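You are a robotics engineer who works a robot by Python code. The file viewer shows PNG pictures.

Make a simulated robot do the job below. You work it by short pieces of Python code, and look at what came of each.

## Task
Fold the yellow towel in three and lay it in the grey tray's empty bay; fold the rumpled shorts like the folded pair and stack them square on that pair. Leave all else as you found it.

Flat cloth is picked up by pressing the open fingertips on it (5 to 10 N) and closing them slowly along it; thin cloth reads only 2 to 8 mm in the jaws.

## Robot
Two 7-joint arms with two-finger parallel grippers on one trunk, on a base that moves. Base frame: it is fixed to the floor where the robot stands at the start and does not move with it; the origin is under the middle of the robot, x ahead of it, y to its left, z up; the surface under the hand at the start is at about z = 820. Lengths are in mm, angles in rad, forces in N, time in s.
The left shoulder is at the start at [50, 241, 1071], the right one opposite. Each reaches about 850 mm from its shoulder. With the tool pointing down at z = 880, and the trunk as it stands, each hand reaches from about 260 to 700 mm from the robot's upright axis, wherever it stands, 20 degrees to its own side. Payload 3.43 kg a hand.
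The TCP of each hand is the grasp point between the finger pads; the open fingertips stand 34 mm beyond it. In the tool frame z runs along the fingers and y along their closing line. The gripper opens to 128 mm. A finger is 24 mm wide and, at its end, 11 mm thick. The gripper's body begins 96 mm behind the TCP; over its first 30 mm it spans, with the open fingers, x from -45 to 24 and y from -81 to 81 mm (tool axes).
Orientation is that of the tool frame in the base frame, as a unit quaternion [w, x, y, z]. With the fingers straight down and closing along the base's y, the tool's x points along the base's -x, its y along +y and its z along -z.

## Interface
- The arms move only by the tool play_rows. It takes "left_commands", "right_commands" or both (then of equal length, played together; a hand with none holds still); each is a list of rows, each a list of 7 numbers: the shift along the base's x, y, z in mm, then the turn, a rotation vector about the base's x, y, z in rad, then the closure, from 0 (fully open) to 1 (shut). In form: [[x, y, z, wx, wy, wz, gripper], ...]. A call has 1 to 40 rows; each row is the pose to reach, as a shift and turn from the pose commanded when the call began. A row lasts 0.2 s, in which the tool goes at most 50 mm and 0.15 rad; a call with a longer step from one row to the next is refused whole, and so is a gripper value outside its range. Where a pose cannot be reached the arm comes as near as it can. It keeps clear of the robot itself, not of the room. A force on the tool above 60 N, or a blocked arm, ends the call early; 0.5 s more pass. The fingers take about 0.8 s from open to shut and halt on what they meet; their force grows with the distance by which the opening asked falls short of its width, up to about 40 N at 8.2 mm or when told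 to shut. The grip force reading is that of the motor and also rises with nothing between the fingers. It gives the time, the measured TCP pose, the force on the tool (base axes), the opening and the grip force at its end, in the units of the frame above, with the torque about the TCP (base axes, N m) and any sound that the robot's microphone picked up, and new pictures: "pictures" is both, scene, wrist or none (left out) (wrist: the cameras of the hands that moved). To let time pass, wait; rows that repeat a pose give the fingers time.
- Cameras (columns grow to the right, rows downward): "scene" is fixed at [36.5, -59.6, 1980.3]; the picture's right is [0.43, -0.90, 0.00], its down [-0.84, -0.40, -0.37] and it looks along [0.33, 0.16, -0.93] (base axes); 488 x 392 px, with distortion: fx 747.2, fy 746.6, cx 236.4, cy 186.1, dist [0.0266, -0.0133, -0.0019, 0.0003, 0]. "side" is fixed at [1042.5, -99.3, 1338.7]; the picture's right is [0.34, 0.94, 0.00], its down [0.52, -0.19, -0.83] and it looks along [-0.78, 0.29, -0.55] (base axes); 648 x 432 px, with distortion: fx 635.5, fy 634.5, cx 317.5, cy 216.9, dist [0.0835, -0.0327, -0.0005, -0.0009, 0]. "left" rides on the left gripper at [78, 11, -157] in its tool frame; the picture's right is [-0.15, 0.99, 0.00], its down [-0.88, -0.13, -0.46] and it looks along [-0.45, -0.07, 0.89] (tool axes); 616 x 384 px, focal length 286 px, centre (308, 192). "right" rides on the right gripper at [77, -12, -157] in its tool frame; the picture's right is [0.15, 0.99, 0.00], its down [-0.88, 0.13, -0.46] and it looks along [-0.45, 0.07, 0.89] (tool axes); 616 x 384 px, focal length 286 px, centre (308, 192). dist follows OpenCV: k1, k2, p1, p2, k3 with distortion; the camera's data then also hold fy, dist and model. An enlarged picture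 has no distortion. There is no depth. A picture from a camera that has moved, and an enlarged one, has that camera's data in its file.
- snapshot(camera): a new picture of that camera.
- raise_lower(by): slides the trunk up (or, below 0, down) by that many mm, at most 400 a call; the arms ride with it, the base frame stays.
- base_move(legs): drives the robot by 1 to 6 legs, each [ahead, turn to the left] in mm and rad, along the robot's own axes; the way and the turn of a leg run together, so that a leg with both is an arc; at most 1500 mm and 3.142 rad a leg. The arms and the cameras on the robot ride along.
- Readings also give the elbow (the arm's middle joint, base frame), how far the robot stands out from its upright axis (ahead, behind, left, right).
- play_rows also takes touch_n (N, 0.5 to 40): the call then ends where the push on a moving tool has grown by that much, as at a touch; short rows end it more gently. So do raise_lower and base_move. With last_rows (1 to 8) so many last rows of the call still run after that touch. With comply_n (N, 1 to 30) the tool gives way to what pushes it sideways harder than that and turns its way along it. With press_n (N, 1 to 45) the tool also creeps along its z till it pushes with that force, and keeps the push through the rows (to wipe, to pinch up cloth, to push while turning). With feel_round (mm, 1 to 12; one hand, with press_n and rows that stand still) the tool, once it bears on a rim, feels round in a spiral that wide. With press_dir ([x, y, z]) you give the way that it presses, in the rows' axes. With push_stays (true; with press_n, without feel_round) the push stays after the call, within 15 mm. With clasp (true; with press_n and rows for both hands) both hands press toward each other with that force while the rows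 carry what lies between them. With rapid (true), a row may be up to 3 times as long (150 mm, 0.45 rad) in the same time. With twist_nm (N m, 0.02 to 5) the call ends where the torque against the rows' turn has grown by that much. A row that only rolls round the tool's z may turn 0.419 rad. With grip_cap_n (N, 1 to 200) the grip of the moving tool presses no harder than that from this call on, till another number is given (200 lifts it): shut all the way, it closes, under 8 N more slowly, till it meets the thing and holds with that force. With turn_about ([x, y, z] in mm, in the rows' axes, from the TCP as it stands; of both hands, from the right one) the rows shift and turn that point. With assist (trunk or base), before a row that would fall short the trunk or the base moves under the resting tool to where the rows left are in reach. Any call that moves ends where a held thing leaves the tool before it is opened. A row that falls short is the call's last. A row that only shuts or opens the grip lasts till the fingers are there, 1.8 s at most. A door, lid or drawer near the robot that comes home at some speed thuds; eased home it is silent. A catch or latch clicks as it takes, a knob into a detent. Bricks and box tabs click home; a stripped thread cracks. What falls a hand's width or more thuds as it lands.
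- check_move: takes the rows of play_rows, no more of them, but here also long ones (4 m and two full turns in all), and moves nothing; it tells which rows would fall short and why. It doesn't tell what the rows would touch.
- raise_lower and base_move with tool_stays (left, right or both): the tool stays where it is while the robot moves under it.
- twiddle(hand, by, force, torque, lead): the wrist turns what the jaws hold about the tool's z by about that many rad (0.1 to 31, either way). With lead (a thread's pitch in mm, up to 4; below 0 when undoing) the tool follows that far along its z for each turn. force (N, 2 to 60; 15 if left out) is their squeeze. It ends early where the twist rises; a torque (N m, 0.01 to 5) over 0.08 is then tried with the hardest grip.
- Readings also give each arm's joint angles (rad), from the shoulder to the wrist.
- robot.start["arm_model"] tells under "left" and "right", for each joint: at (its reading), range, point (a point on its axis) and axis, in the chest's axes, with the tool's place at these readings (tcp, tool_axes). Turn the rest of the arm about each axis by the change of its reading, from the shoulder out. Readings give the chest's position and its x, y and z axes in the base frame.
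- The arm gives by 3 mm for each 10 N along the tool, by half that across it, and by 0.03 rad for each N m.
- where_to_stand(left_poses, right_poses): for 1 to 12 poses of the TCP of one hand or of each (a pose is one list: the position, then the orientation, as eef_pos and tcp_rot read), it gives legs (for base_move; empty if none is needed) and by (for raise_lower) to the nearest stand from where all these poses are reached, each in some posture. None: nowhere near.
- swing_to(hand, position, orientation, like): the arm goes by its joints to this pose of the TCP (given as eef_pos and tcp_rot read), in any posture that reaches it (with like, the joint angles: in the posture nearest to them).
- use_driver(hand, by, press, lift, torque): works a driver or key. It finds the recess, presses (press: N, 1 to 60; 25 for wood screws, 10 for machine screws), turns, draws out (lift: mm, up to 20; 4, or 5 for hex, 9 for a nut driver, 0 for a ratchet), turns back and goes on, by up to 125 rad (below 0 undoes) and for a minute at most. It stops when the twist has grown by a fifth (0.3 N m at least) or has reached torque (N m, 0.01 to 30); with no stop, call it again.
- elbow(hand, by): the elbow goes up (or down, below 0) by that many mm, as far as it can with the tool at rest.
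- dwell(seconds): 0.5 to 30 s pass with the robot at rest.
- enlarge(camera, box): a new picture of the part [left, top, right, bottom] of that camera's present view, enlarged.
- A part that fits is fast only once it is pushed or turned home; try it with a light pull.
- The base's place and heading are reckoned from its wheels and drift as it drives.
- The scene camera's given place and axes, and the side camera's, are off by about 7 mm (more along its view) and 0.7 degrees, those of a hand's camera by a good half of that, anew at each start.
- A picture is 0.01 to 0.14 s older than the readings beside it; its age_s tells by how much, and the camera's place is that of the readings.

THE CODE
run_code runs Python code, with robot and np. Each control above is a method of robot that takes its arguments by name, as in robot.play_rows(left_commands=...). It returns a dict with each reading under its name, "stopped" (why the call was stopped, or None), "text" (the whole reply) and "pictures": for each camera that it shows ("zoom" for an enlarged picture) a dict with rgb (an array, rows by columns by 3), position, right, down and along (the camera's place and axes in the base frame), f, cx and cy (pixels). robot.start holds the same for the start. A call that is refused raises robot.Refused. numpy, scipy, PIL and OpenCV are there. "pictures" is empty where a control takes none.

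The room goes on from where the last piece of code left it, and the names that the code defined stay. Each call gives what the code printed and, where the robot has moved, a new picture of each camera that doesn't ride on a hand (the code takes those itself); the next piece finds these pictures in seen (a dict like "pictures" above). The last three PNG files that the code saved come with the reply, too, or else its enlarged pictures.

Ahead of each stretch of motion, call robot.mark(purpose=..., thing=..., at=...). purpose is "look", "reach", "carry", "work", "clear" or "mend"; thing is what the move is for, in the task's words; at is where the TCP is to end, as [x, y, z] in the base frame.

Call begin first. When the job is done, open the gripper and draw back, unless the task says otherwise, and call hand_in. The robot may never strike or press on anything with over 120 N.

Request:
begin()

```text
The code runs in /workdir/runs/start0.
time_s: 0.0
left_eef_pos: [482.0, 265.8, 1043.4]
left_tcp_rot: [0.001, -0.001, 1.0, -0.003]
left_ft_force: [0.0, 0.0, 0.0]
left_wrist_torque: [0.0, 0.0, 0.0]
left_grip_width: 128.1
left_grasp_force: 0.0
left_joint angles: [2.321, 0.721, -2.035, 1.466, -1.038, 1.695, -2.491]
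left_elbow: [235.0, 432.0, 1231.0]
right_eef_pos: [413.3, -152.8, 998.8]
right_tcp_rot: [0.0, 0.001, 1.0, 0.0]
right_ft_force: [0.0, 0.0, 0.0]
right_wrist_torque: [0.0, 0.0, 0.0]
right_grip_width: 128.1
right_grasp_force: 0.0
right_joint angles: [2.063, 0.665, -1.656, 1.81, -1.143, 1.693, -1.986]
right_elbow: [277.0, -417.0, 1190.0]
trunk travel left (down, up): [-242.0, 159.0]
robot x, y, heading: [2.9, 1.1, 0.001]
stands out: [530.0, 280.0, 500.0, 480.0]
chest position: [-0.0, -0.0, 1070.8]
chest axes: [[1.0, 0.0, 0.0], [0.0, 1.0, 0.0], [0.0, 0.0, 1.0]]
at 0 s; pictures: scene, side
```

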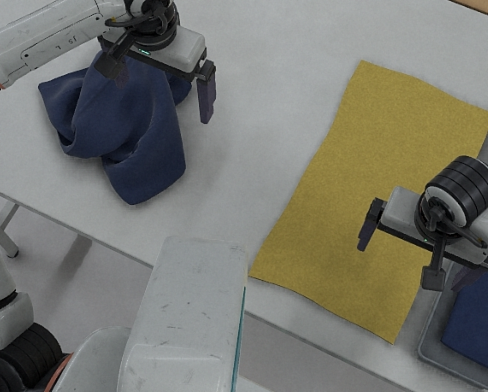

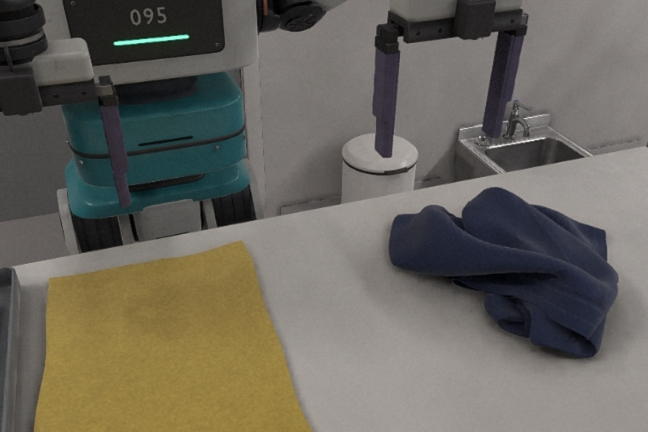

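```python
from PIL import Image
import json
print(robot.start.keys())
for k,v in robot.start.items():
    if k not in ('pictures','text'): print(k, v)
P={}
for c in ['scene','side','left','right']:
    r=robot.snapshot(camera=c)
    p=list(r['pictures'].values())[0]
    P[c]=p
    print(c,{k:v for k,v in p.items() if k!='rgb'})
Image.fromarray(P['left']['rgb']).resize((1232,768),Image.LANCZOS).save('l.png')
Image.fromarray(P['right']['rgb']).resize((1232,768),Image.LANCZOS).save('r.png')
Image.fromarray(P['scene']['rgb']).resize((1220,980),Image.LANCZOS).save('s.png')
```

```text
dict_keys(['stopped', 'text', 'time_s', 'left_eef_pos', 'left_tcp_rot', 'left_ft_force', 'left_wrist_torque', 'left_grip_width', 'left_grasp_force', 'left_joint angles', 'left_elbow', 'right_eef_pos', 'right_tcp_rot', 'right_ft_force', 'right_wrist_torque', 'right_grip_width', 'right_grasp_force', 'right_joint angles', 'right_elbow', 'trunk travel left (down, up)', 'robot x, y, heading', 'stands out', 'chest position', 'chest axes', 'pictures', 'arm_model'])
stopped None
time_s 0.0
left_eef_pos [482.0, 265.8, 1043.4]
left_tcp_rot [0.001, -0.001, 1.0, -0.003]
left_ft_force [0.0, 0.0, 0.0]
left_wrist_torque [0.0, 0.0, 0.0]
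left_grip_width 128.1
left_grasp_force 0.0
left_joint angles [2.321, 0.721, -2.035, 1.466, -1.038, 1.695, -2.491]
left_elbow [235.0, 432.0, 1231.0]
right_eef_pos [413.3, -152.8, 998.8]
right_tcp_rot [0.0, 0.001, 1.0, 0.0]
right_ft_force [0.0, 0.0, 0.0]
right_wrist_torque [0.0, 0.0, 0.0]
right_grip_width 128.1
right_grasp_force 0.0
right_joint angles [2.063, 0.665, -1.656, 1.81, -1.143, 1.693, -1.986]
right_elbow [277.0, -417.0, 1190.0]
trunk travel left (down, up) [-242.0, 159.0]
robot x, y, heading [2.9, 1.1, 0.001]
stands out [530.0, 280.0, 500.0, 480.0]
chest position [-0.0, -0.0, 1070.8]
chest axes [[1.0, 0.0, 0.0], [0.0, 1.0, 0.0], [0.0, 0.0, 1.0]]
arm_model {'left': {'at': [2.32129, 0.72047, -2.03523, 1.46677, -1.03777, 1.69419, -2.49093], 'range': [[-1.15192, 2.96706], [-0.40143, 2.56563], [-2.56563, 2.56563], [0.03491, 2.51327], [-2.86234, 2.86234], [-2.00713, 2.00713], [-3.00197, 3.00197]], 'point': [[50.0, 176.8, 0.0], [50.0, 241.2, 0.0], [101.1, 302.5, 47.7], [235.1, 432.2, 160.4], [320.3, 389.2, 182.6], [481.5, 266.9, 208.7], [481.6, 266.6, 153.7]], 'axis': [[0.0, -1.0, 0.0], [-0.682, 0.0, 0.7313], [-0.5496, -0.6598, -0.5125], [0.3936, 0.3366, -0.8554], [-0.79, 0.5997, -0.1275], [0.6048, 0.7963, -0.0024], [-0.0021, 0.0046, 1.0]], 'slides': [False, False, False, False, False, False, False], 'tcp': [482.0, 265.8, -27.3], 'tool_axes': [[-1.0, -0.0011, -0.0021], [-0.0011, 1.0, -0.0046], [0.0021, -0.0046, -1.0]]}, 'right': {'at': [2.06246, 0.66567, -1.65614, 1.80991, -1.14267, 1.69227, -1.98653], 'range': [[-1.15192, 2.96706], [-0.40143, 2.56563], [-2.56563, 2.56563], [0.03491, 2.51327], [-2.86234, 2.86234], [-2.00713, 2.00713], [-3.00197, 3.00197]], 'point': [[50.0, -176.7, 0.0], [50.0, -241.1, 0.0], [114.5, -298.6, 34.5], [276.6, -416.9, 119.4], [331.4, -338.1,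 139.3], [413.4, -152.9, 164.0], [413.4, -152.9, 109.0]], 'axis': [[0.0, -1.0, 0.0], [0.472, 0.0, -0.8816], [0.6934, -0.6175, 0.3713], [-0.4239, 0.067, 0.9032], [0.4018, 0.9077, 0.1212], [-0.9144, 0.4048, 0.0004], [-0.0004, 0.0003, -1.0]], 'slides': [False, False, False, False, False, False, False], 'tcp': [413.3, -152.8, -72.0], 'tool_axes': [[-1.0, 0.0011, 0.0004], [0.0011, 1.0, 0.0003], [-0.0004, 0.0003, -1.0]]}}
scene {'position': array([  36.5,  -59.6, 1980.3]), 'right': array([ 0.4308, -0.9024,  0.    ]), 'down': array([-0.8383, -0.4002, -0.3702]), 'along': array([ 0.3341,  0.1595, -0.9289]), 'f': 747.2, 'cx': 236.4, 'cy': 186.1, 'fy': 746.6, 'dist': array([ 0.0266, -0.0133, -0.0019,  0.0003,  0.    ]), 'model': 'radial', 'age_s': 0.094}
side {'position': array([1042.5,  -99.3, 1338.7]), 'right': array([0.3446, 0.9387, 0.    ]), 'down': array([ 0.5204, -0.191 , -0.8323]), 'along': array([-0.7813,  0.2868, -0.5544]), 'f': 635.5, 'cx': 317.5, 'cy': 216.9, 'fy': 634.5, 'dist': array([ 0.0835, -0.0327, -0.0005, -0.0009,  0.    ]), 'model': 'radial', 'age_s': 0.06}
left {'position': array([ 403.9,  278.9, 1200.1]), 'right': array([ 0.1455,  0.9894, -0.0052]), 'down': array([ 0.8808, -0.1272,  0.4561]), 'along': array([ 0.4506, -0.071 , -0.89  ]), 'f': 286.0, 'cx': 308.0, 'cy': 192.0, 'age_s': 0.032}
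right {'position': array([ 335.8, -164.6, 1156.6]), 'right': array([-1.453e-01,  9.894e-01, -1.000e-04]), 'down': array([0.882 , 0.1295, 0.453 ]), 'along': array([ 0.4483,  0.0658, -0.8915]), 'f': 286.0, 'cx': 308.0, 'cy': 192.0, 'age_s': 0.035}
at 0 s; pictures: l.png, r.png, s.png
```

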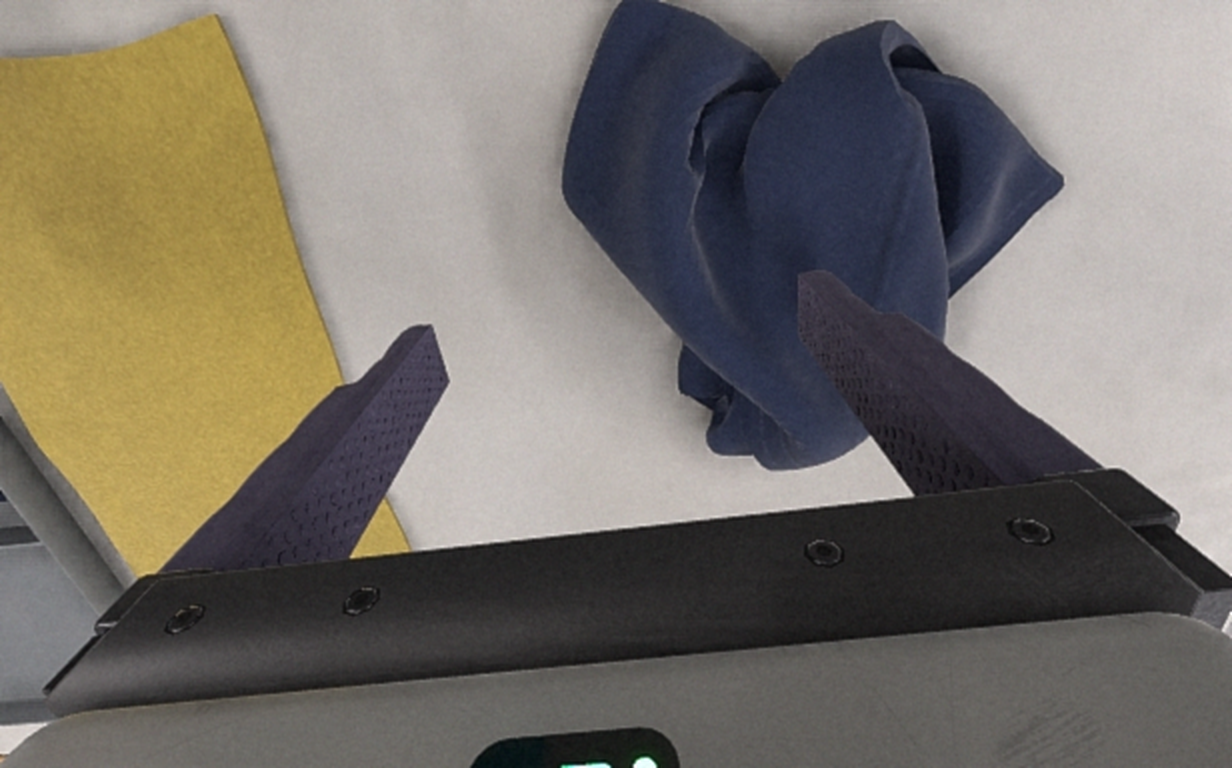

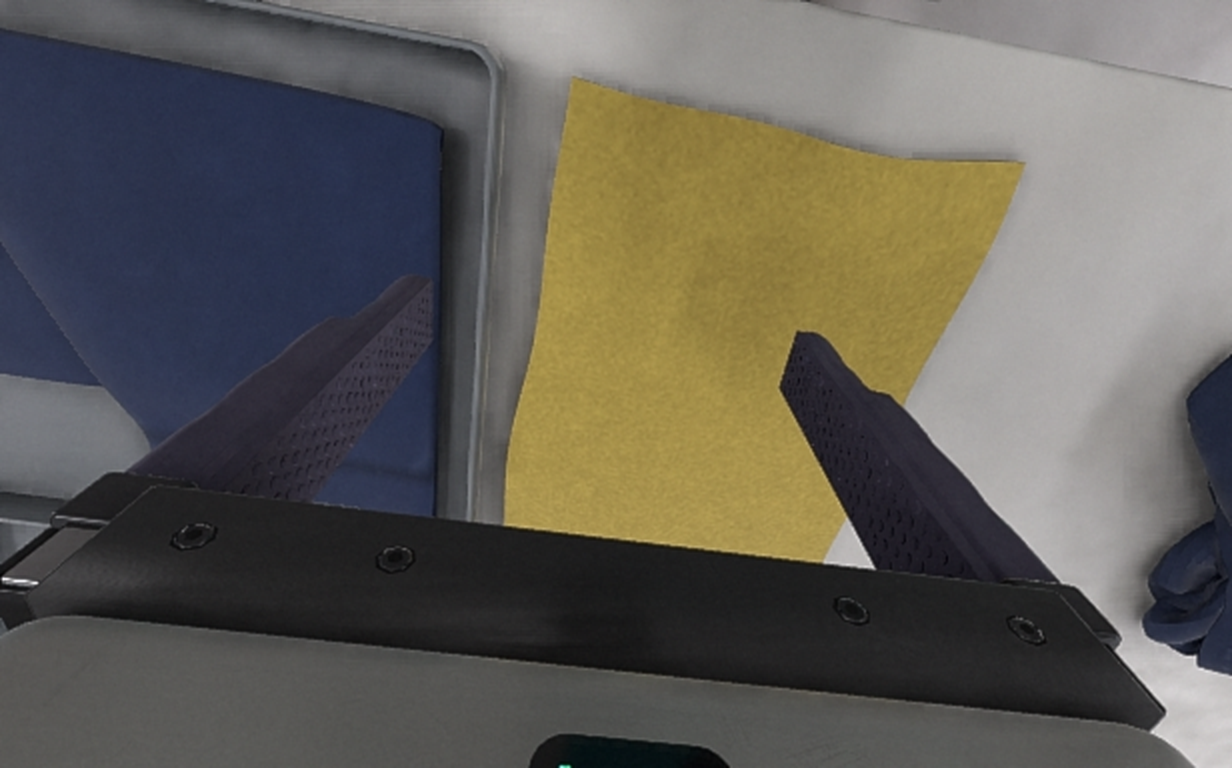

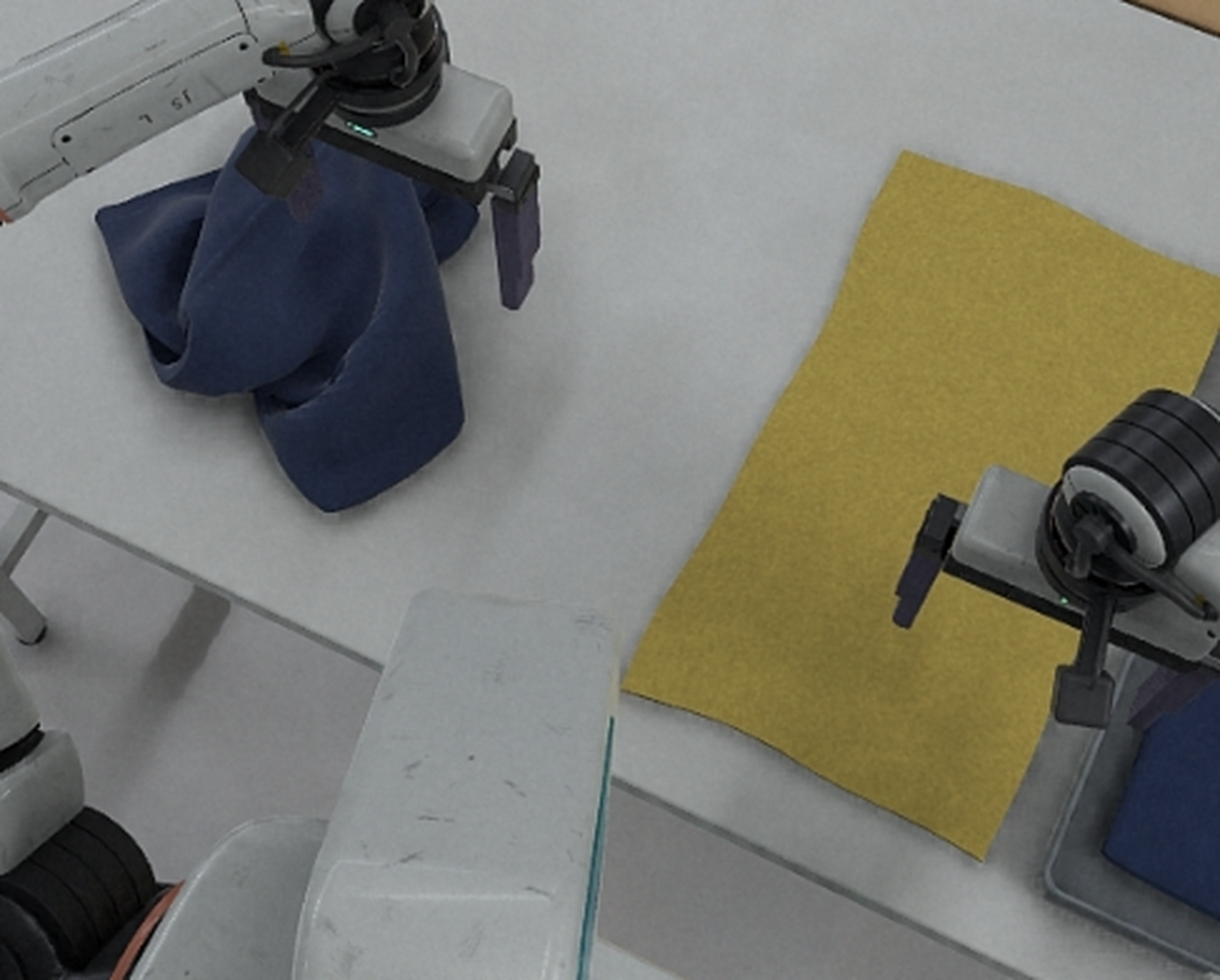

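```python
import cv2
from PIL import ImageDraw
from scipy.spatial.transform import Rotation as R
def proj(p,X):
    X=np.asarray(X,float); d=X-p['position']
    x=d@p['right']; y=d@p['down']; z=d@p['along']
    z=np.where(z>1e-6,z,np.nan)
    x=x/z;y=y/z
    if 'dist' in p and p['dist'] is not None:
        k1,k2,p1,p2,k3=p['dist']; r2=x*x+y*y
        f=1+k1*r2+k2*r2**2+k3*r2**3
        f=np.where(r2>1.0,np.nan,f)
        x,y=x*f+2*p1*x*y+p2*(r2+2*x*x), y*f+p1*(r2+2*y*y)+2*p2*x*y
    return np.stack([p['f']*x+p['cx'],p.get('fy',p['f'])*y+p['cy']],-1)
def ray(p,u,v):
    K=np.array([[p['f'],0,p['cx']],[0,p.get('fy',p['f']),p['cy']],[0,0,1]])
    d=np.array(p['dist']) if 'dist' in p else np.zeros(5)
    x,y=cv2.undistortPoints(np.array([[[u,v]]],float),K,d)[0,0]
    r=p['right']*x+p['down']*y+p['along']
    return r/np.linalg.norm(r)
def hit(p,u,v,z=820):
    r=ray(p,u,v); t=(z-p['position'][2])/r[2]
    return p['position']+t*r
def tri(obs):
    A=np.zeros((3,3));b=np.zeros(3)
    for p,u,v in obs:
        r=ray(p,u,v);M=np.eye(3)-np.outer(r,r);A+=M;b+=M@p['position']
    X=np.linalg.solve(A,b)
    return X,[round(float(np.linalg.norm(np.cross(X-p['position'],ray(p,u,v)))),1) for p,u,v in obs]
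def ortho(p,xr=(200,900),yr=(-750,600),z=820,s=1.0,grid=True,gain=1.0,step=50):
    W=int((yr[1]-yr[0])*s);H=int((xr[1]-xr[0])*s)
    jj,ii=np.meshgrid(np.arange(W),np.arange(H))
    X=np.stack([xr[1]-ii/s,yr[1]-jj/s,np.full(ii.shape,z)],-1)
    uv=np.nan_to_num(proj(p,X),nan=-100).astype(np.float32)
    im=cv2.remap(p['rgb'],uv[...,0],uv[...,1],cv2.INTER_CUBIC)
    if gain!=1.0: im=(255*(im/255.)**(1/gain)).astype(np.uint8)
    im=Image.fromarray(im)
    if grid:
        d=ImageDraw.Draw(im,'RGBA')
        for x in range(int(np.ceil(xr[0]/step))*step,int(xr[1])+1,step):
            d.line([(0,(xr[1]-x)*s),(W,(xr[1]-x)*s)],fill=(255,0,0,90 if x%100==0 else 40)); d.text((2,(xr[1]-x)*s),str(x),fill=(255,0,0,255))
        for y in range(int(np.ceil(yr[0]/step))*step,int(yr[1])+1,step):
            d.line([((yr[1]-y)*s,0),((yr[1]-y)*s,H)],fill=(255,0,0,90 if y%100==0 else 40)); d.text(((yr[1]-y)*s+2,2),str(y),fill=(255,0,0,255))
    return im
ortho(P['scene'],xr=(150,1000),yr=(-750,700)).save('a.png')
ortho(P['right'],xr=(150,1000),yr=(-850,600)).save('b.png')
ortho(P['left'],xr=(150,1000),yr=(-750,700)).save('c.png')
```

```text
at 0 s; pictures: a.png, b.png, c.png
```

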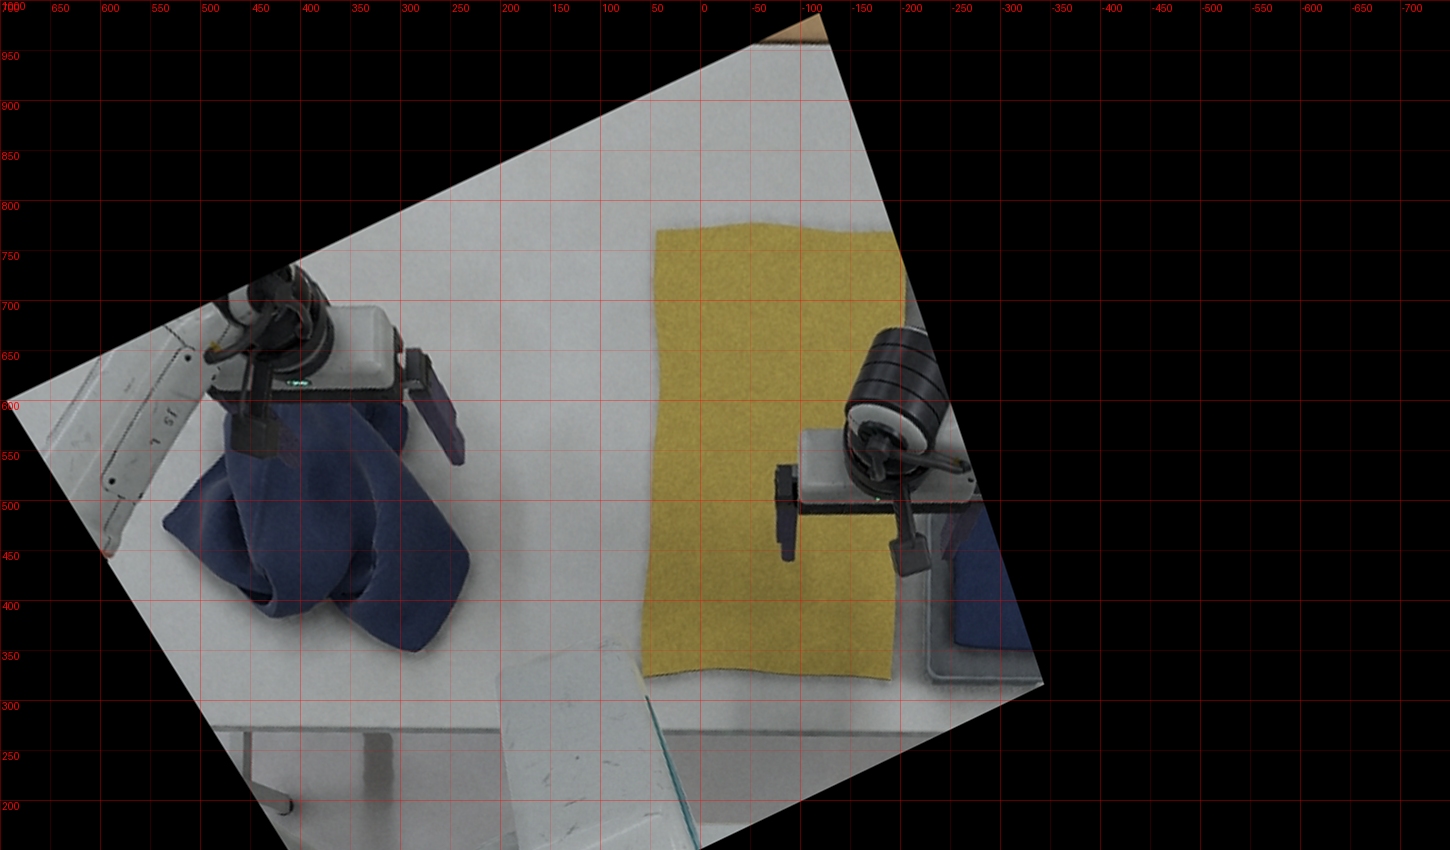

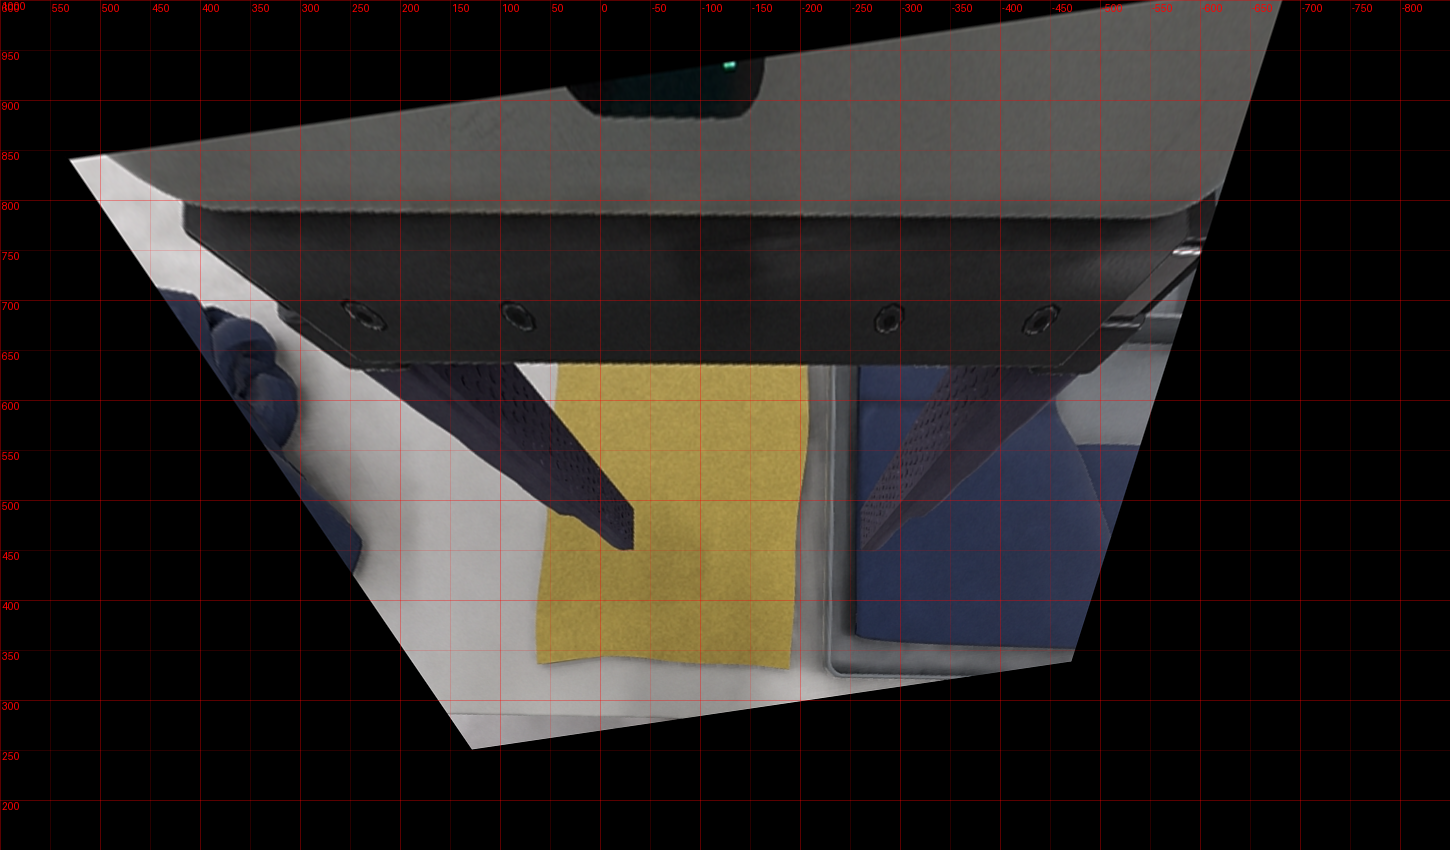

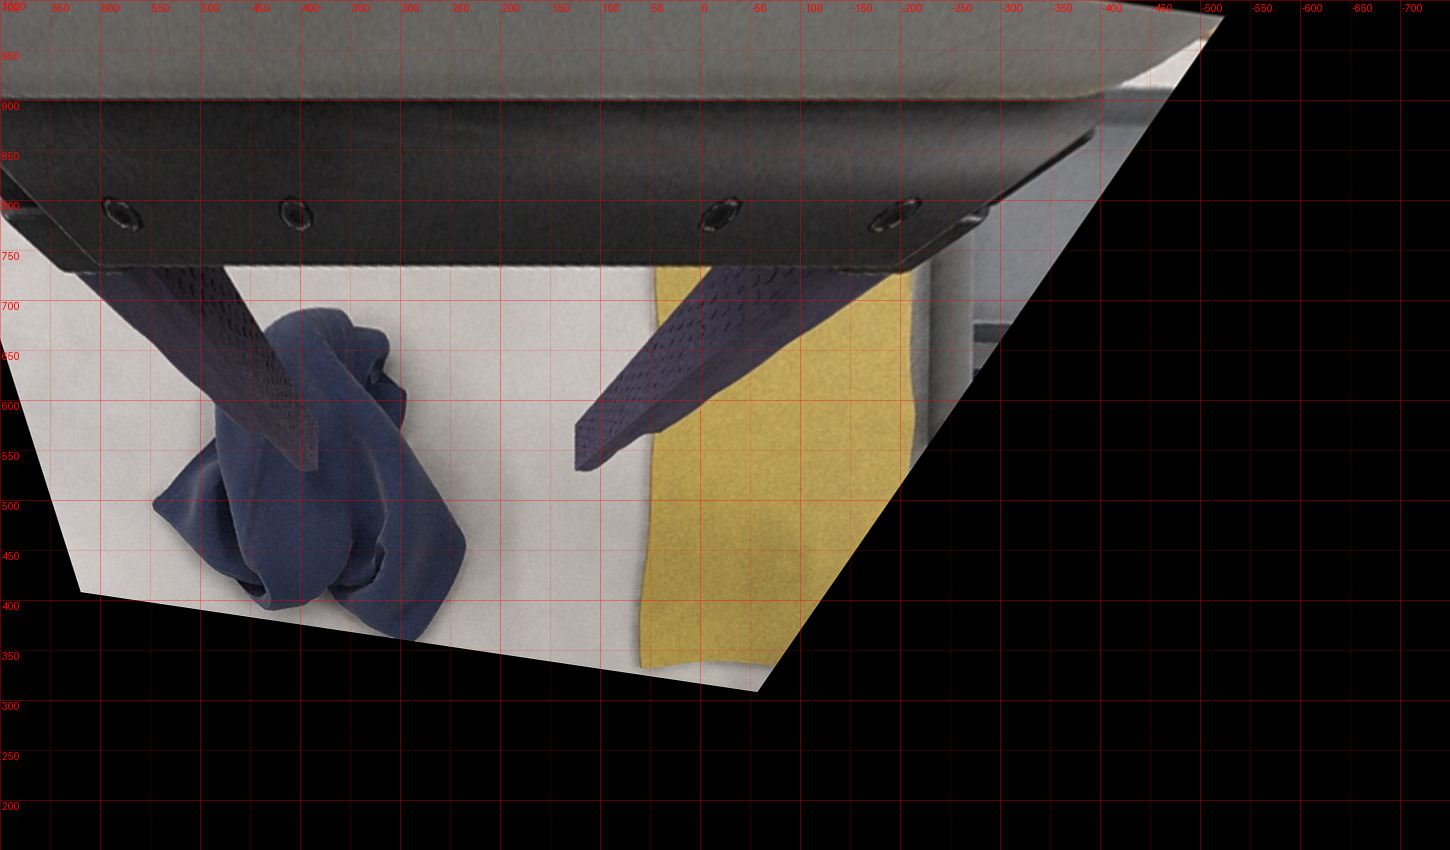

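```python
def zoom(cam,box,name=None,gain=1.6):
    r=robot.enlarge(camera=cam,box=box); p=r['pictures']['zoom']
    if name:
        im=(255*(p['rgb']/255.)**(1/gain)).astype(np.uint8)
        Image.fromarray(im).save(name)
    return p
Z1=zoom('side',[370,170,640,380],'a.png')
Z2=zoom('scene',[20,20,220,220],'b.png')
Z3=zoom('left',[260,0,550,250],'c.png')
print(Z1['rgb'].shape,Z2['rgb'].shape,Z3['rgb'].shape, {k:v for k,v in Z1.items() if k!='rgb'})
```

```text
(436, 648, 3) (392, 488, 3) (384, 616, 3) {'position': array([1042.5,  -99.3, 1338.7]), 'right': array([0.3446, 0.9387, 0.    ]), 'down': array([ 0.5204, -0.191 , -0.8323]), 'along': array([-0.7813,  0.2868, -0.5544]), 'f': 1324.2, 'cx': -35.0, 'cy': 97.6, 'age_s': 0.06}
at 0 s; pictures: a.png, b.png, c.png
```

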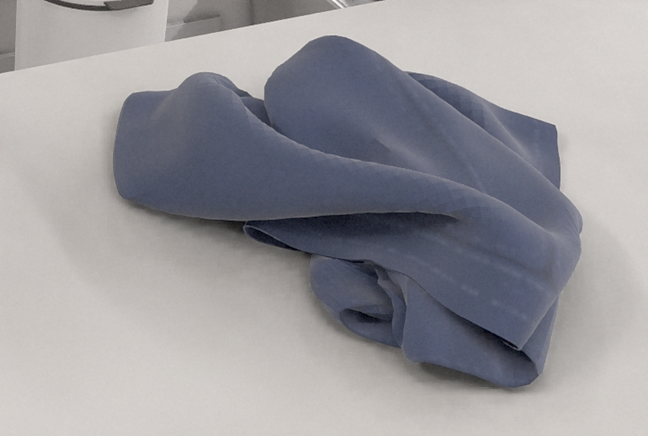

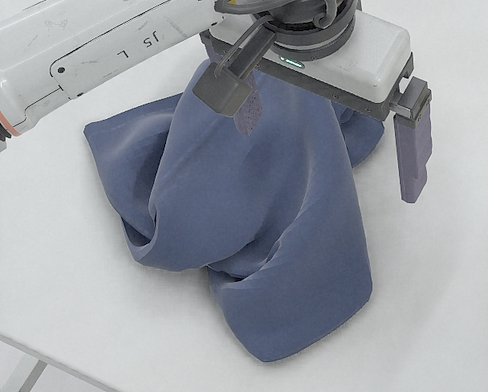

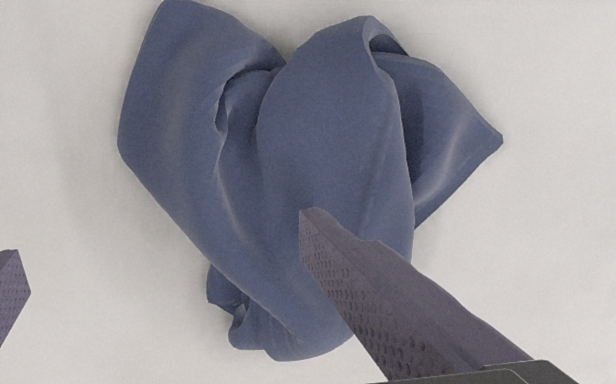

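```python
from scipy.interpolate import CubicSpline, PchipInterpolator
from scipy.spatial.transform import Slerp
R0=R.from_matrix(np.diag([-1.,1,-1]))
def q2r(q): return R.from_quat([q[1],q[2],q[3],q[0]])
def r2q(r):
    x,y,z,w=r.as_quat(); return [float(w),float(x),float(y),float(z)]
def ori(yaw=0,tilt=0,tdir=0):
    # yaw about z (deg); then fingers leaned by tilt (deg) toward horizontal direction tdir (deg)
    a=np.radians(tdir); ax=np.array([np.sin(a),-np.cos(a),0])
    return R.from_rotvec(ax*np.radians(tilt))*R.from_euler('z',yaw,degrees=True)*R0
ST=dict(robot.start)
G={'left':0.0,'right':0.0}
def upd(r):
    global ST
    for k,v in r.items():
        if k not in('pictures',): ST[k]=v
    return r
def pose(h): return np.array(ST[h+'_eef_pos'],float), q2r(ST[h+'_tcp_rot'])
def brief(r):
    print('t',r.get('time_s'),'stopped',r.get('stopped'))
    for h in('left','right'):
        if h+'_eef_pos' in r: print(' ',h,r[h+'_eef_pos'],r[h+'_tcp_rot'],'F',r[h+'_ft_force'],'w',r[h+'_grip_width'],'g',r[h+'_grasp_force'],'el',r[h+'_elbow'])
    print('  base',r.get('robot x, y, heading'),'chest',r.get('chest position'),'out',r.get('stands out'))
def path(h,wps,N=400):
    # wps: list of (pos, rot or None, grip or None); dense smooth path
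    p0,r0=pose(h); ps=[p0];rs=[r0];gs=[G[h]]
    for w in wps:
        ps.append(np.array(w[0],float) if w[0] is not None else ps[-1]); rs.append(w[1] if len(w)>1 and w[1] is not None else rs[-1]); gs.append(w[2] if len(w)>2 and w[2] is not None else gs[-1])
    return np.array(ps),rs,np.array(gs)
def plan(L=None,Rr=None,v=42,w=0.13,ease=True,nmin=2,hold=0):
    H={h:path(h,x) for h,x in(('left',L),('right',Rr)) if x}
    n=len(list(H.values())[0][0])
    seg=np.zeros(n-1)
    for h,(ps,rs,gs) in H.items():
        assert len(ps)==n
        for i in range(n-1):
            seg[i]=max(seg[i],np.linalg.norm(ps[i+1]-ps[i])/v,(rs[i+1]*rs[i].inv()).magnitude()/w,abs(gs[i+1]-gs[i])/0.3,0.05)
    t=np.r_[0,np.cumsum(seg)]; T=t[-1]
    N=max(nmin,int(np.ceil(T+(1.5 if ease else 0))))
    while True:
        u=np.arange(1,N+1)/N
        if ease and N>=4:
            a=min(0.35,2.0/N); uu=np.linspace(0,1,1001); vel=np.minimum(1,np.minimum(uu,1-uu)/a); c=np.r_[0,np.cumsum((vel[1:]+vel[:-1])/2)]; u=np.interp(u,uu,c/c[-1])
        s=u*T; out={}; ok=True
        for h,(ps,rs,gs) in H.items():
            Pp=PchipInterpolator(t,ps)(s) if n>2 else ps[0]+np.outer(u,ps[1]-ps[0])
            Rs=Slerp(t,R.concatenate(rs))(np.clip(s,0,T)); g=np.interp(s,t,gs)
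            rv=(Rs*rs[0].inv()).as_rotvec()
            rows=np.c_[Pp-ps[0],rv,np.clip(g,0,1)]
            d=np.linalg.norm(np.diff(np.r_[np.zeros((1,3)),rows[:,:3]],axis=0),axis=1).max()
            RR=R.concatenate([rs[0],Rs]); da=(RR[1:]*RR[:-1].inv()).magnitude().max()
            if d>49 or da>0.147: ok=False
            out[h+'_commands']=rows.tolist()+[rows[-1].tolist()]*hold
        if ok: return out
        N+=1
def play(cmd,quiet=False,**kw):
    r=robot.play_rows(**cmd,**kw); upd(r)
    for h in('left','right'):
        if h+'_commands' in cmd: G[h]=cmd[h+'_commands'][-1][6]
    if not quiet: brief(r)
    return r
def go(L=None,Rr=None,v=42,w=0.13,ease=True,hold=0,nmin=2,**kw):
    return play(plan(L,Rr,v,w,ease,nmin,hold),**kw)
def chk(L=None,Rr=None,**k):
    c=plan(L,Rr,**k); print(len(list(c.values())[0]),'rows:',robot.check_move(**c)['text'])
def snap(c): return list(robot.snapshot(camera=c)['pictures'].values())[0]
def save(p,name,s=2,gain=1.4,flip=False):
    im=(255*(p['rgb']/255.)**(1/gain)).astype(np.uint8)
    if flip: im=im[::-1,::-1]
    Image.fromarray(im).resize((int(im.shape[1]*s),int(im.shape[0]*s)),Image.LANCZOS).save(name)
chk(Rr=[((450,-400,1170),ori(0,8,0))])
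chk(Rr=[((755,-180,850),ori(0,35,0))],L=[((755,20,850),ori(0,35,0))])
chk(Rr=[((755,-180,850),ori(0,45,0))],L=[((755,20,850),ori(0,45,-15))])
print(robot.where_to_stand(left_poses=[[755,20,854]+r2q(ori()),[345,20,854]+r2q(ori())],right_poses=[[755,-180,854]+r2q(ori()),[345,-180,854]+r2q(ori())])['text'])
print(robot.where_to_stand(left_poses=[[780,-300,864]+r2q(ori())],right_poses=[[780,-520,864]+r2q(ori())])['text'])
```

```text
9 rows: every row is in reach
12 rows: every row is in reach
12 rows: every row is in reach
legs: None
by: None
legs: [[0.0, -0.927], [1125.0, 0.0], [0.0, 1.974]]
by: 0.0
at 0 s; pictures: scene, side
```

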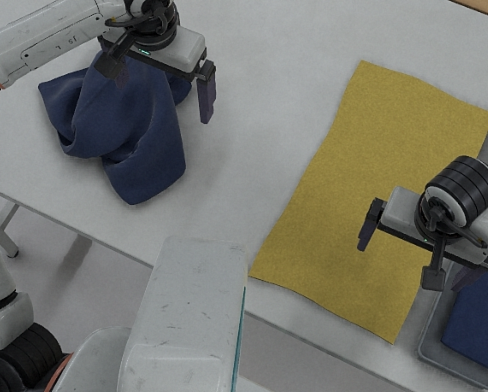

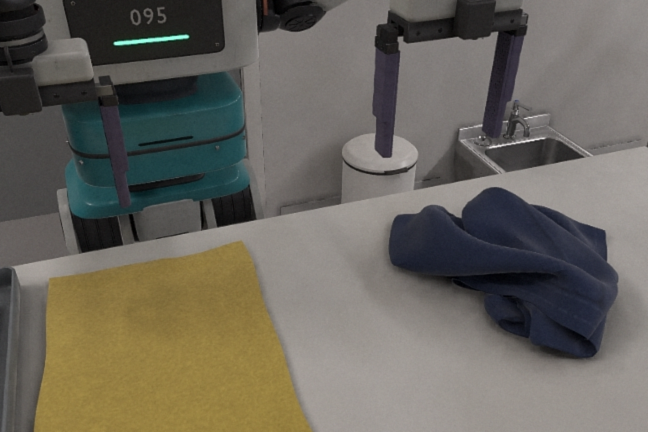

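```python
robot.mark(purpose='look',thing='grey tray and folded pair of shorts',at=[450,-380,1150])
r=go(Rr=[((450,-380,1150),ori(0,10,0))])
T1=snap('right')
save(T1,'a.png',flip=True)
ortho(T1,xr=(250,1000),yr=(-800,100),z=830,s=1.4,gain=1.4).save('b.png')
```

```text
t 2.4 stopped None
  left [481.9, 265.9, 1043.4] [0.001, -0.001, 1.0, -0.003] F [-1.6, -0.1, 0.1] w 128.1 g 0.1 el [235.0, 432.0, 1231.0]
  right [449.6, -380.3, 1150.3] [0.085, 0.001, 0.996, 0.001] F [0.1, 0.3, 0.3] w 128.1 g 0.0 el [180.0, -482.0, 1218.0]
  base [2.9, 1.1, 0.001] chest [-0.0, 0.1, 1071.1] out [530.0, 280.0, 500.0, 550.0]
at 2 s; pictures: scene, side, a.png, b.png
```

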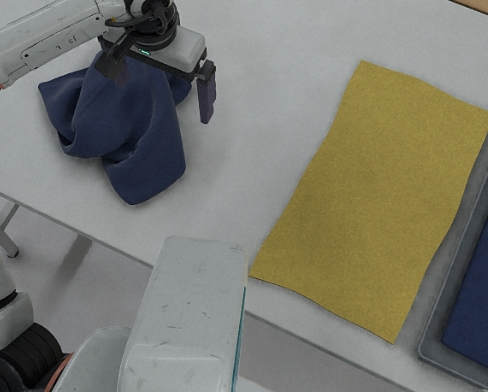

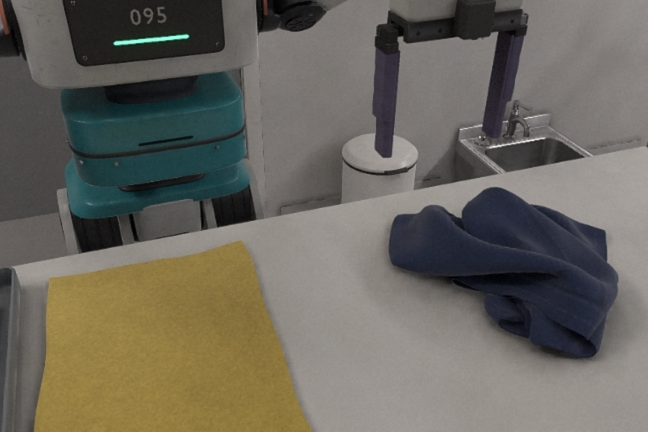

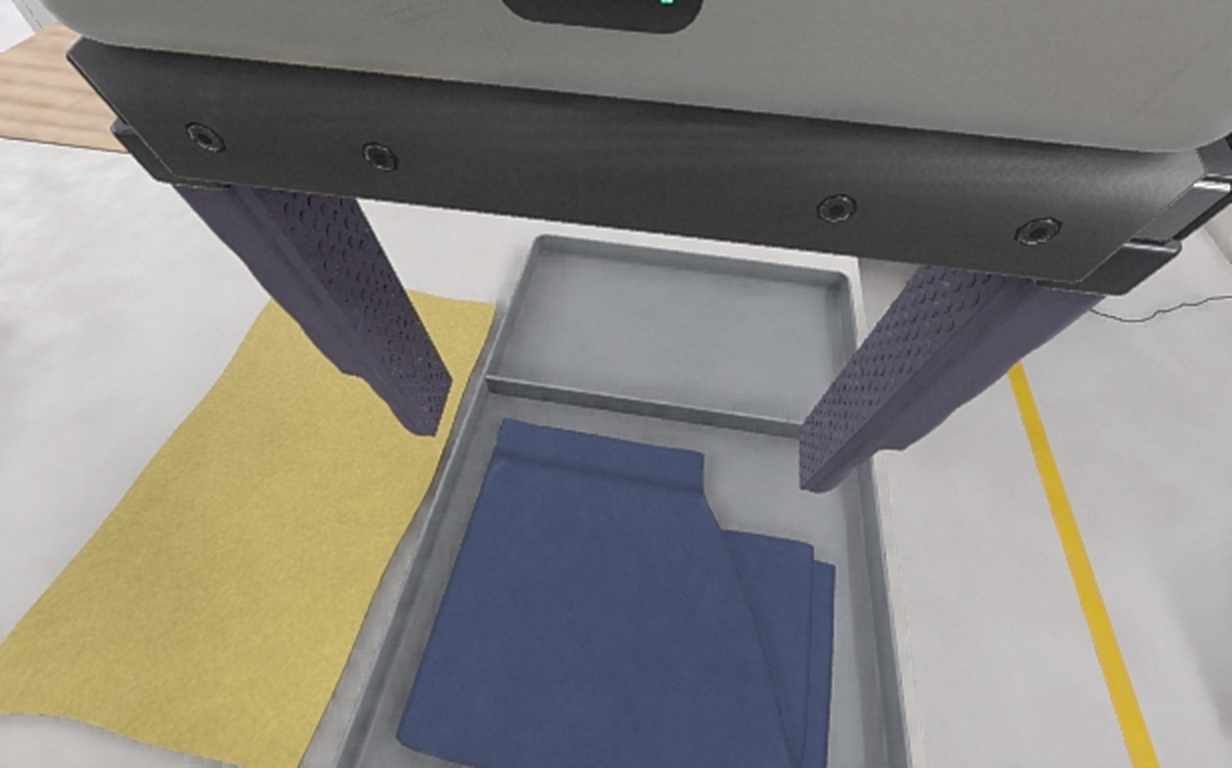

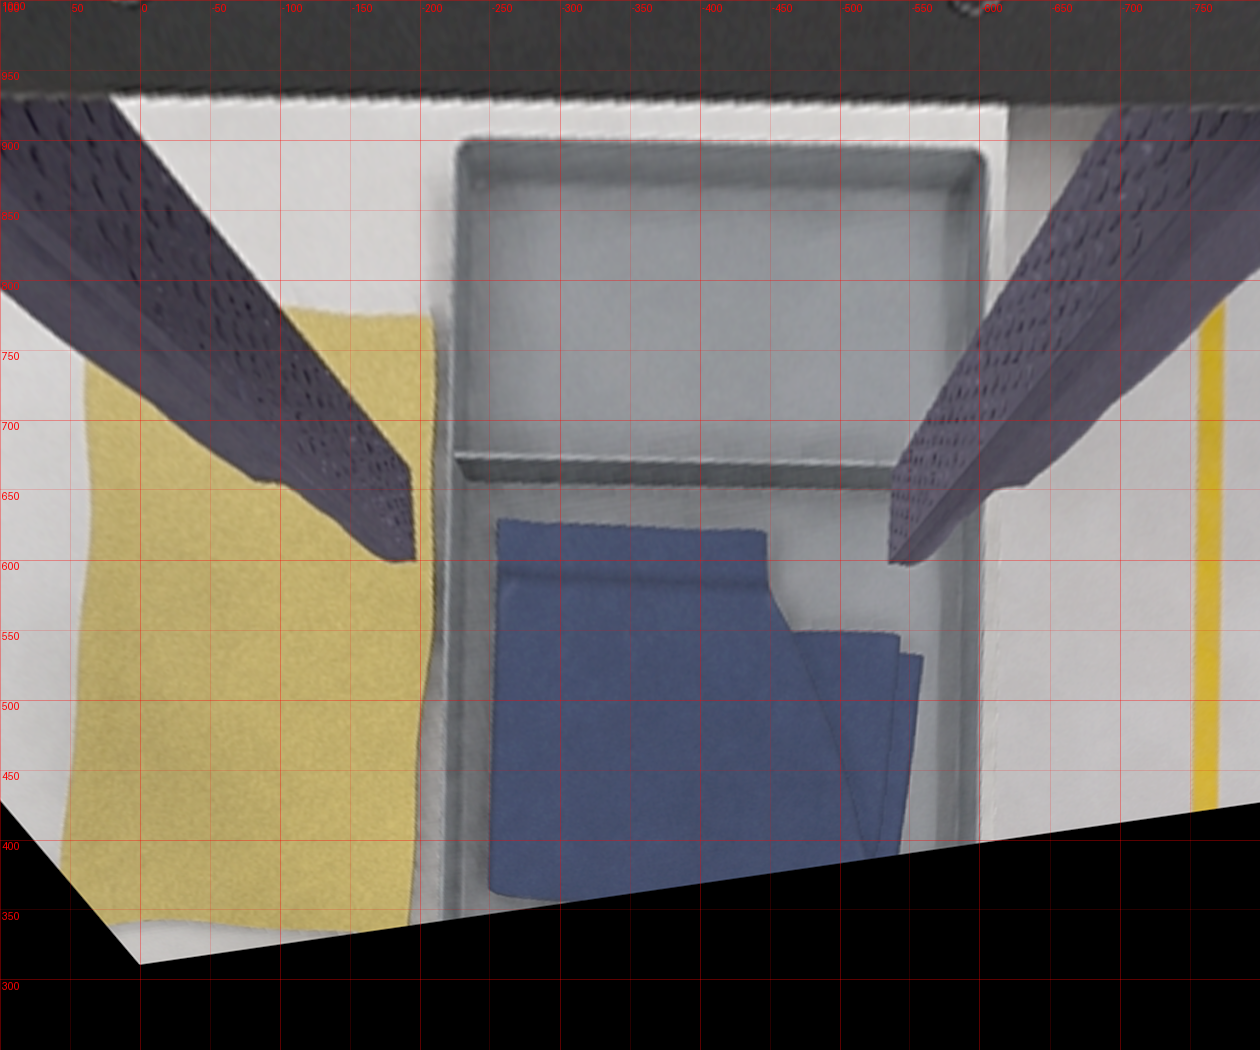

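```python
def stretch(p,name,flip=True,s=2,lo=1,hi=75):
    im=p['rgb'].astype(float)
    g=im.mean(-1); a,b=np.percentile(g,lo),np.percentile(g,hi)
    im=np.clip((im-a*0.7)/(b*1.3-a*0.7),0,1)*255
    if flip: im=im[::-1,::-1]
    Image.fromarray(im.astype(np.uint8)).resize((int(im.shape[1]*s),int(im.shape[0]*s)),Image.LANCZOS).save(name)
M1=zoom('right',[170,0,450,190]); stretch(M1,'a.png',hi=45)
M2=zoom('right',[185,0,310,130]); stretch(M2,'b.png',hi=55)
M3=zoom('scene',[400,180,488,392]); stretch(M3,'c.png',flip=False,hi=50)
```

```text
at 2 s; pictures: a.png, b.png, c.png
```

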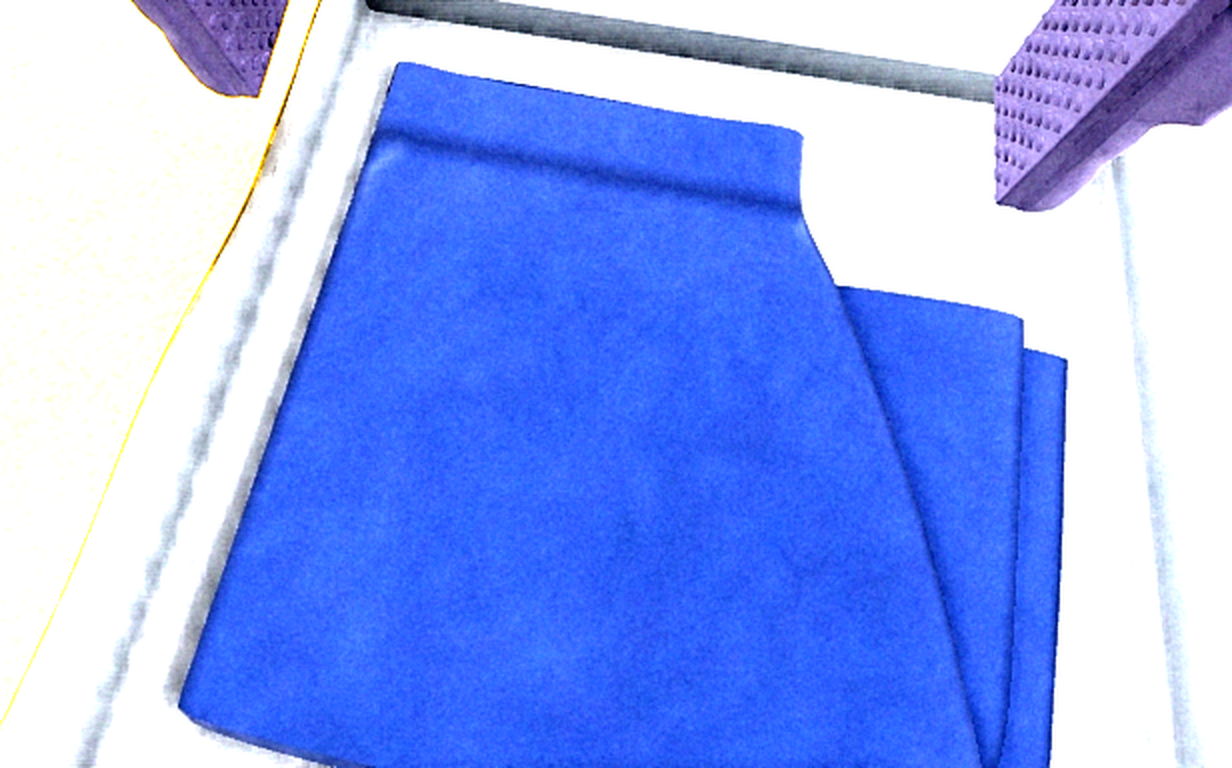

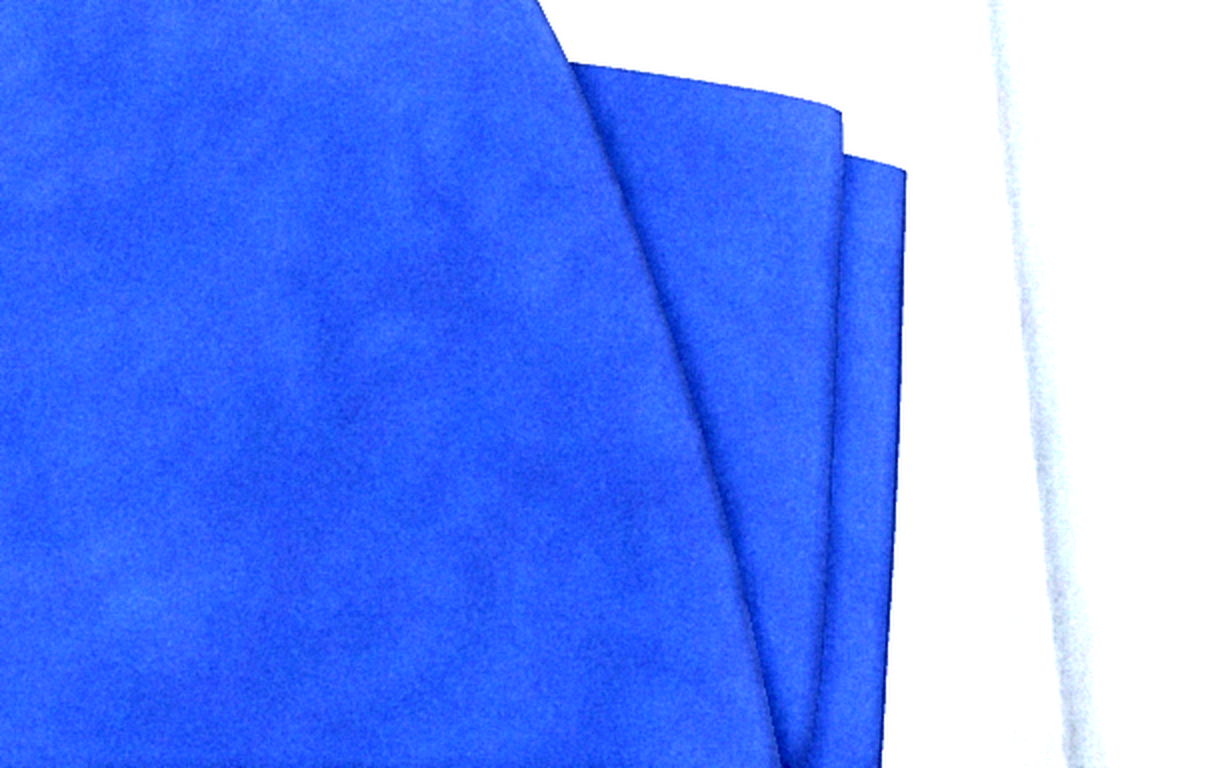

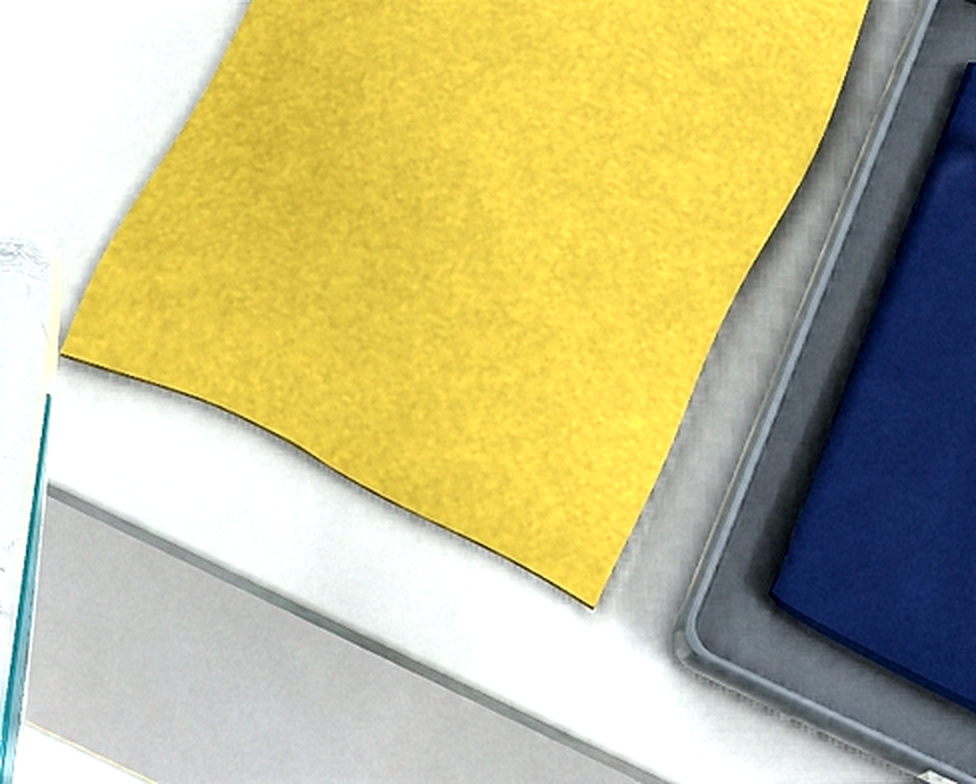

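```python
for x in [600,630,660,690,720,750]:
    print(x, robot.where_to_stand(left_poses=[[x,241,854]+r2q(ori())],right_poses=[[x,-241,854]+r2q(ori())])['text'].replace('\n',' '))
for t in [25,35,45,55]:
    print('bay tilt',t, robot.where_to_stand(left_poses=[[750,-305,860]+r2q(ori(0,t,0))],right_poses=[[750,-515,860]+r2q(ori(0,t,0))])['text'].replace('\n',' '))
    print('bay tilt',t, robot.where_to_stand(left_poses=[[750,-305,860]+r2q(ori(-30,t,-30))],right_poses=[[750,-515,860]+r2q(ori(-15,t,-15))])['text'].replace('\n',' '))
S=snap('scene'); print(hit(S,13,253,0))
zoom('side',[0,0,330,270],'a.png'); zoom('scene',[0,190,330,392],'b.png')
```

```text
600 legs: [[75.0, 0.0]] by: 0.0
630 legs: [[150.0, 0.0]] by: 100.0
660 legs: [[150.0, 0.0]] by: 100.0
690 legs: [[150.0, 0.0]] by: 100.0
720 legs: [[150.0, 0.0]] by: 100.0
750 legs: [[150.0, 0.0]] by: 100.0
bay tilt 25 legs: [[0.0, -1.107], [335.4, 0.0], [0.0, 1.107]] by: 100.0
bay tilt 25 legs: [[0.0, -1.107], [335.4, 0.0], [0.0, 1.107]] by: 100.0
bay tilt 35 legs: [[0.0, -1.107], [335.4, 0.0], [0.0, 1.107]] by: 100.0
bay tilt 35 legs: [[0.0, -1.107], [335.4, 0.0], [0.0, 1.107]] by: 100.0
bay tilt 45 legs: [[0.0, -1.107], [335.4, 0.0], [0.0, 1.107]] by: 100.0
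bay tilt 45 legs: [[0.0, -0.983], [270.4, 0.0], [0.0, 0.983]] by: 100.0
bay tilt 55 legs: [[0.0, -1.107], [335.4, 0.0], [0.0, 1.107]] by: 100.0
bay tilt 55 legs: [[0.0, -1.326], [309.2, 0.0], [0.0, 1.326]] by: 0.0
[304.92833763 749.21609914   0.        ]
at 2 s; pictures: scene, side, a.png, b.png
```

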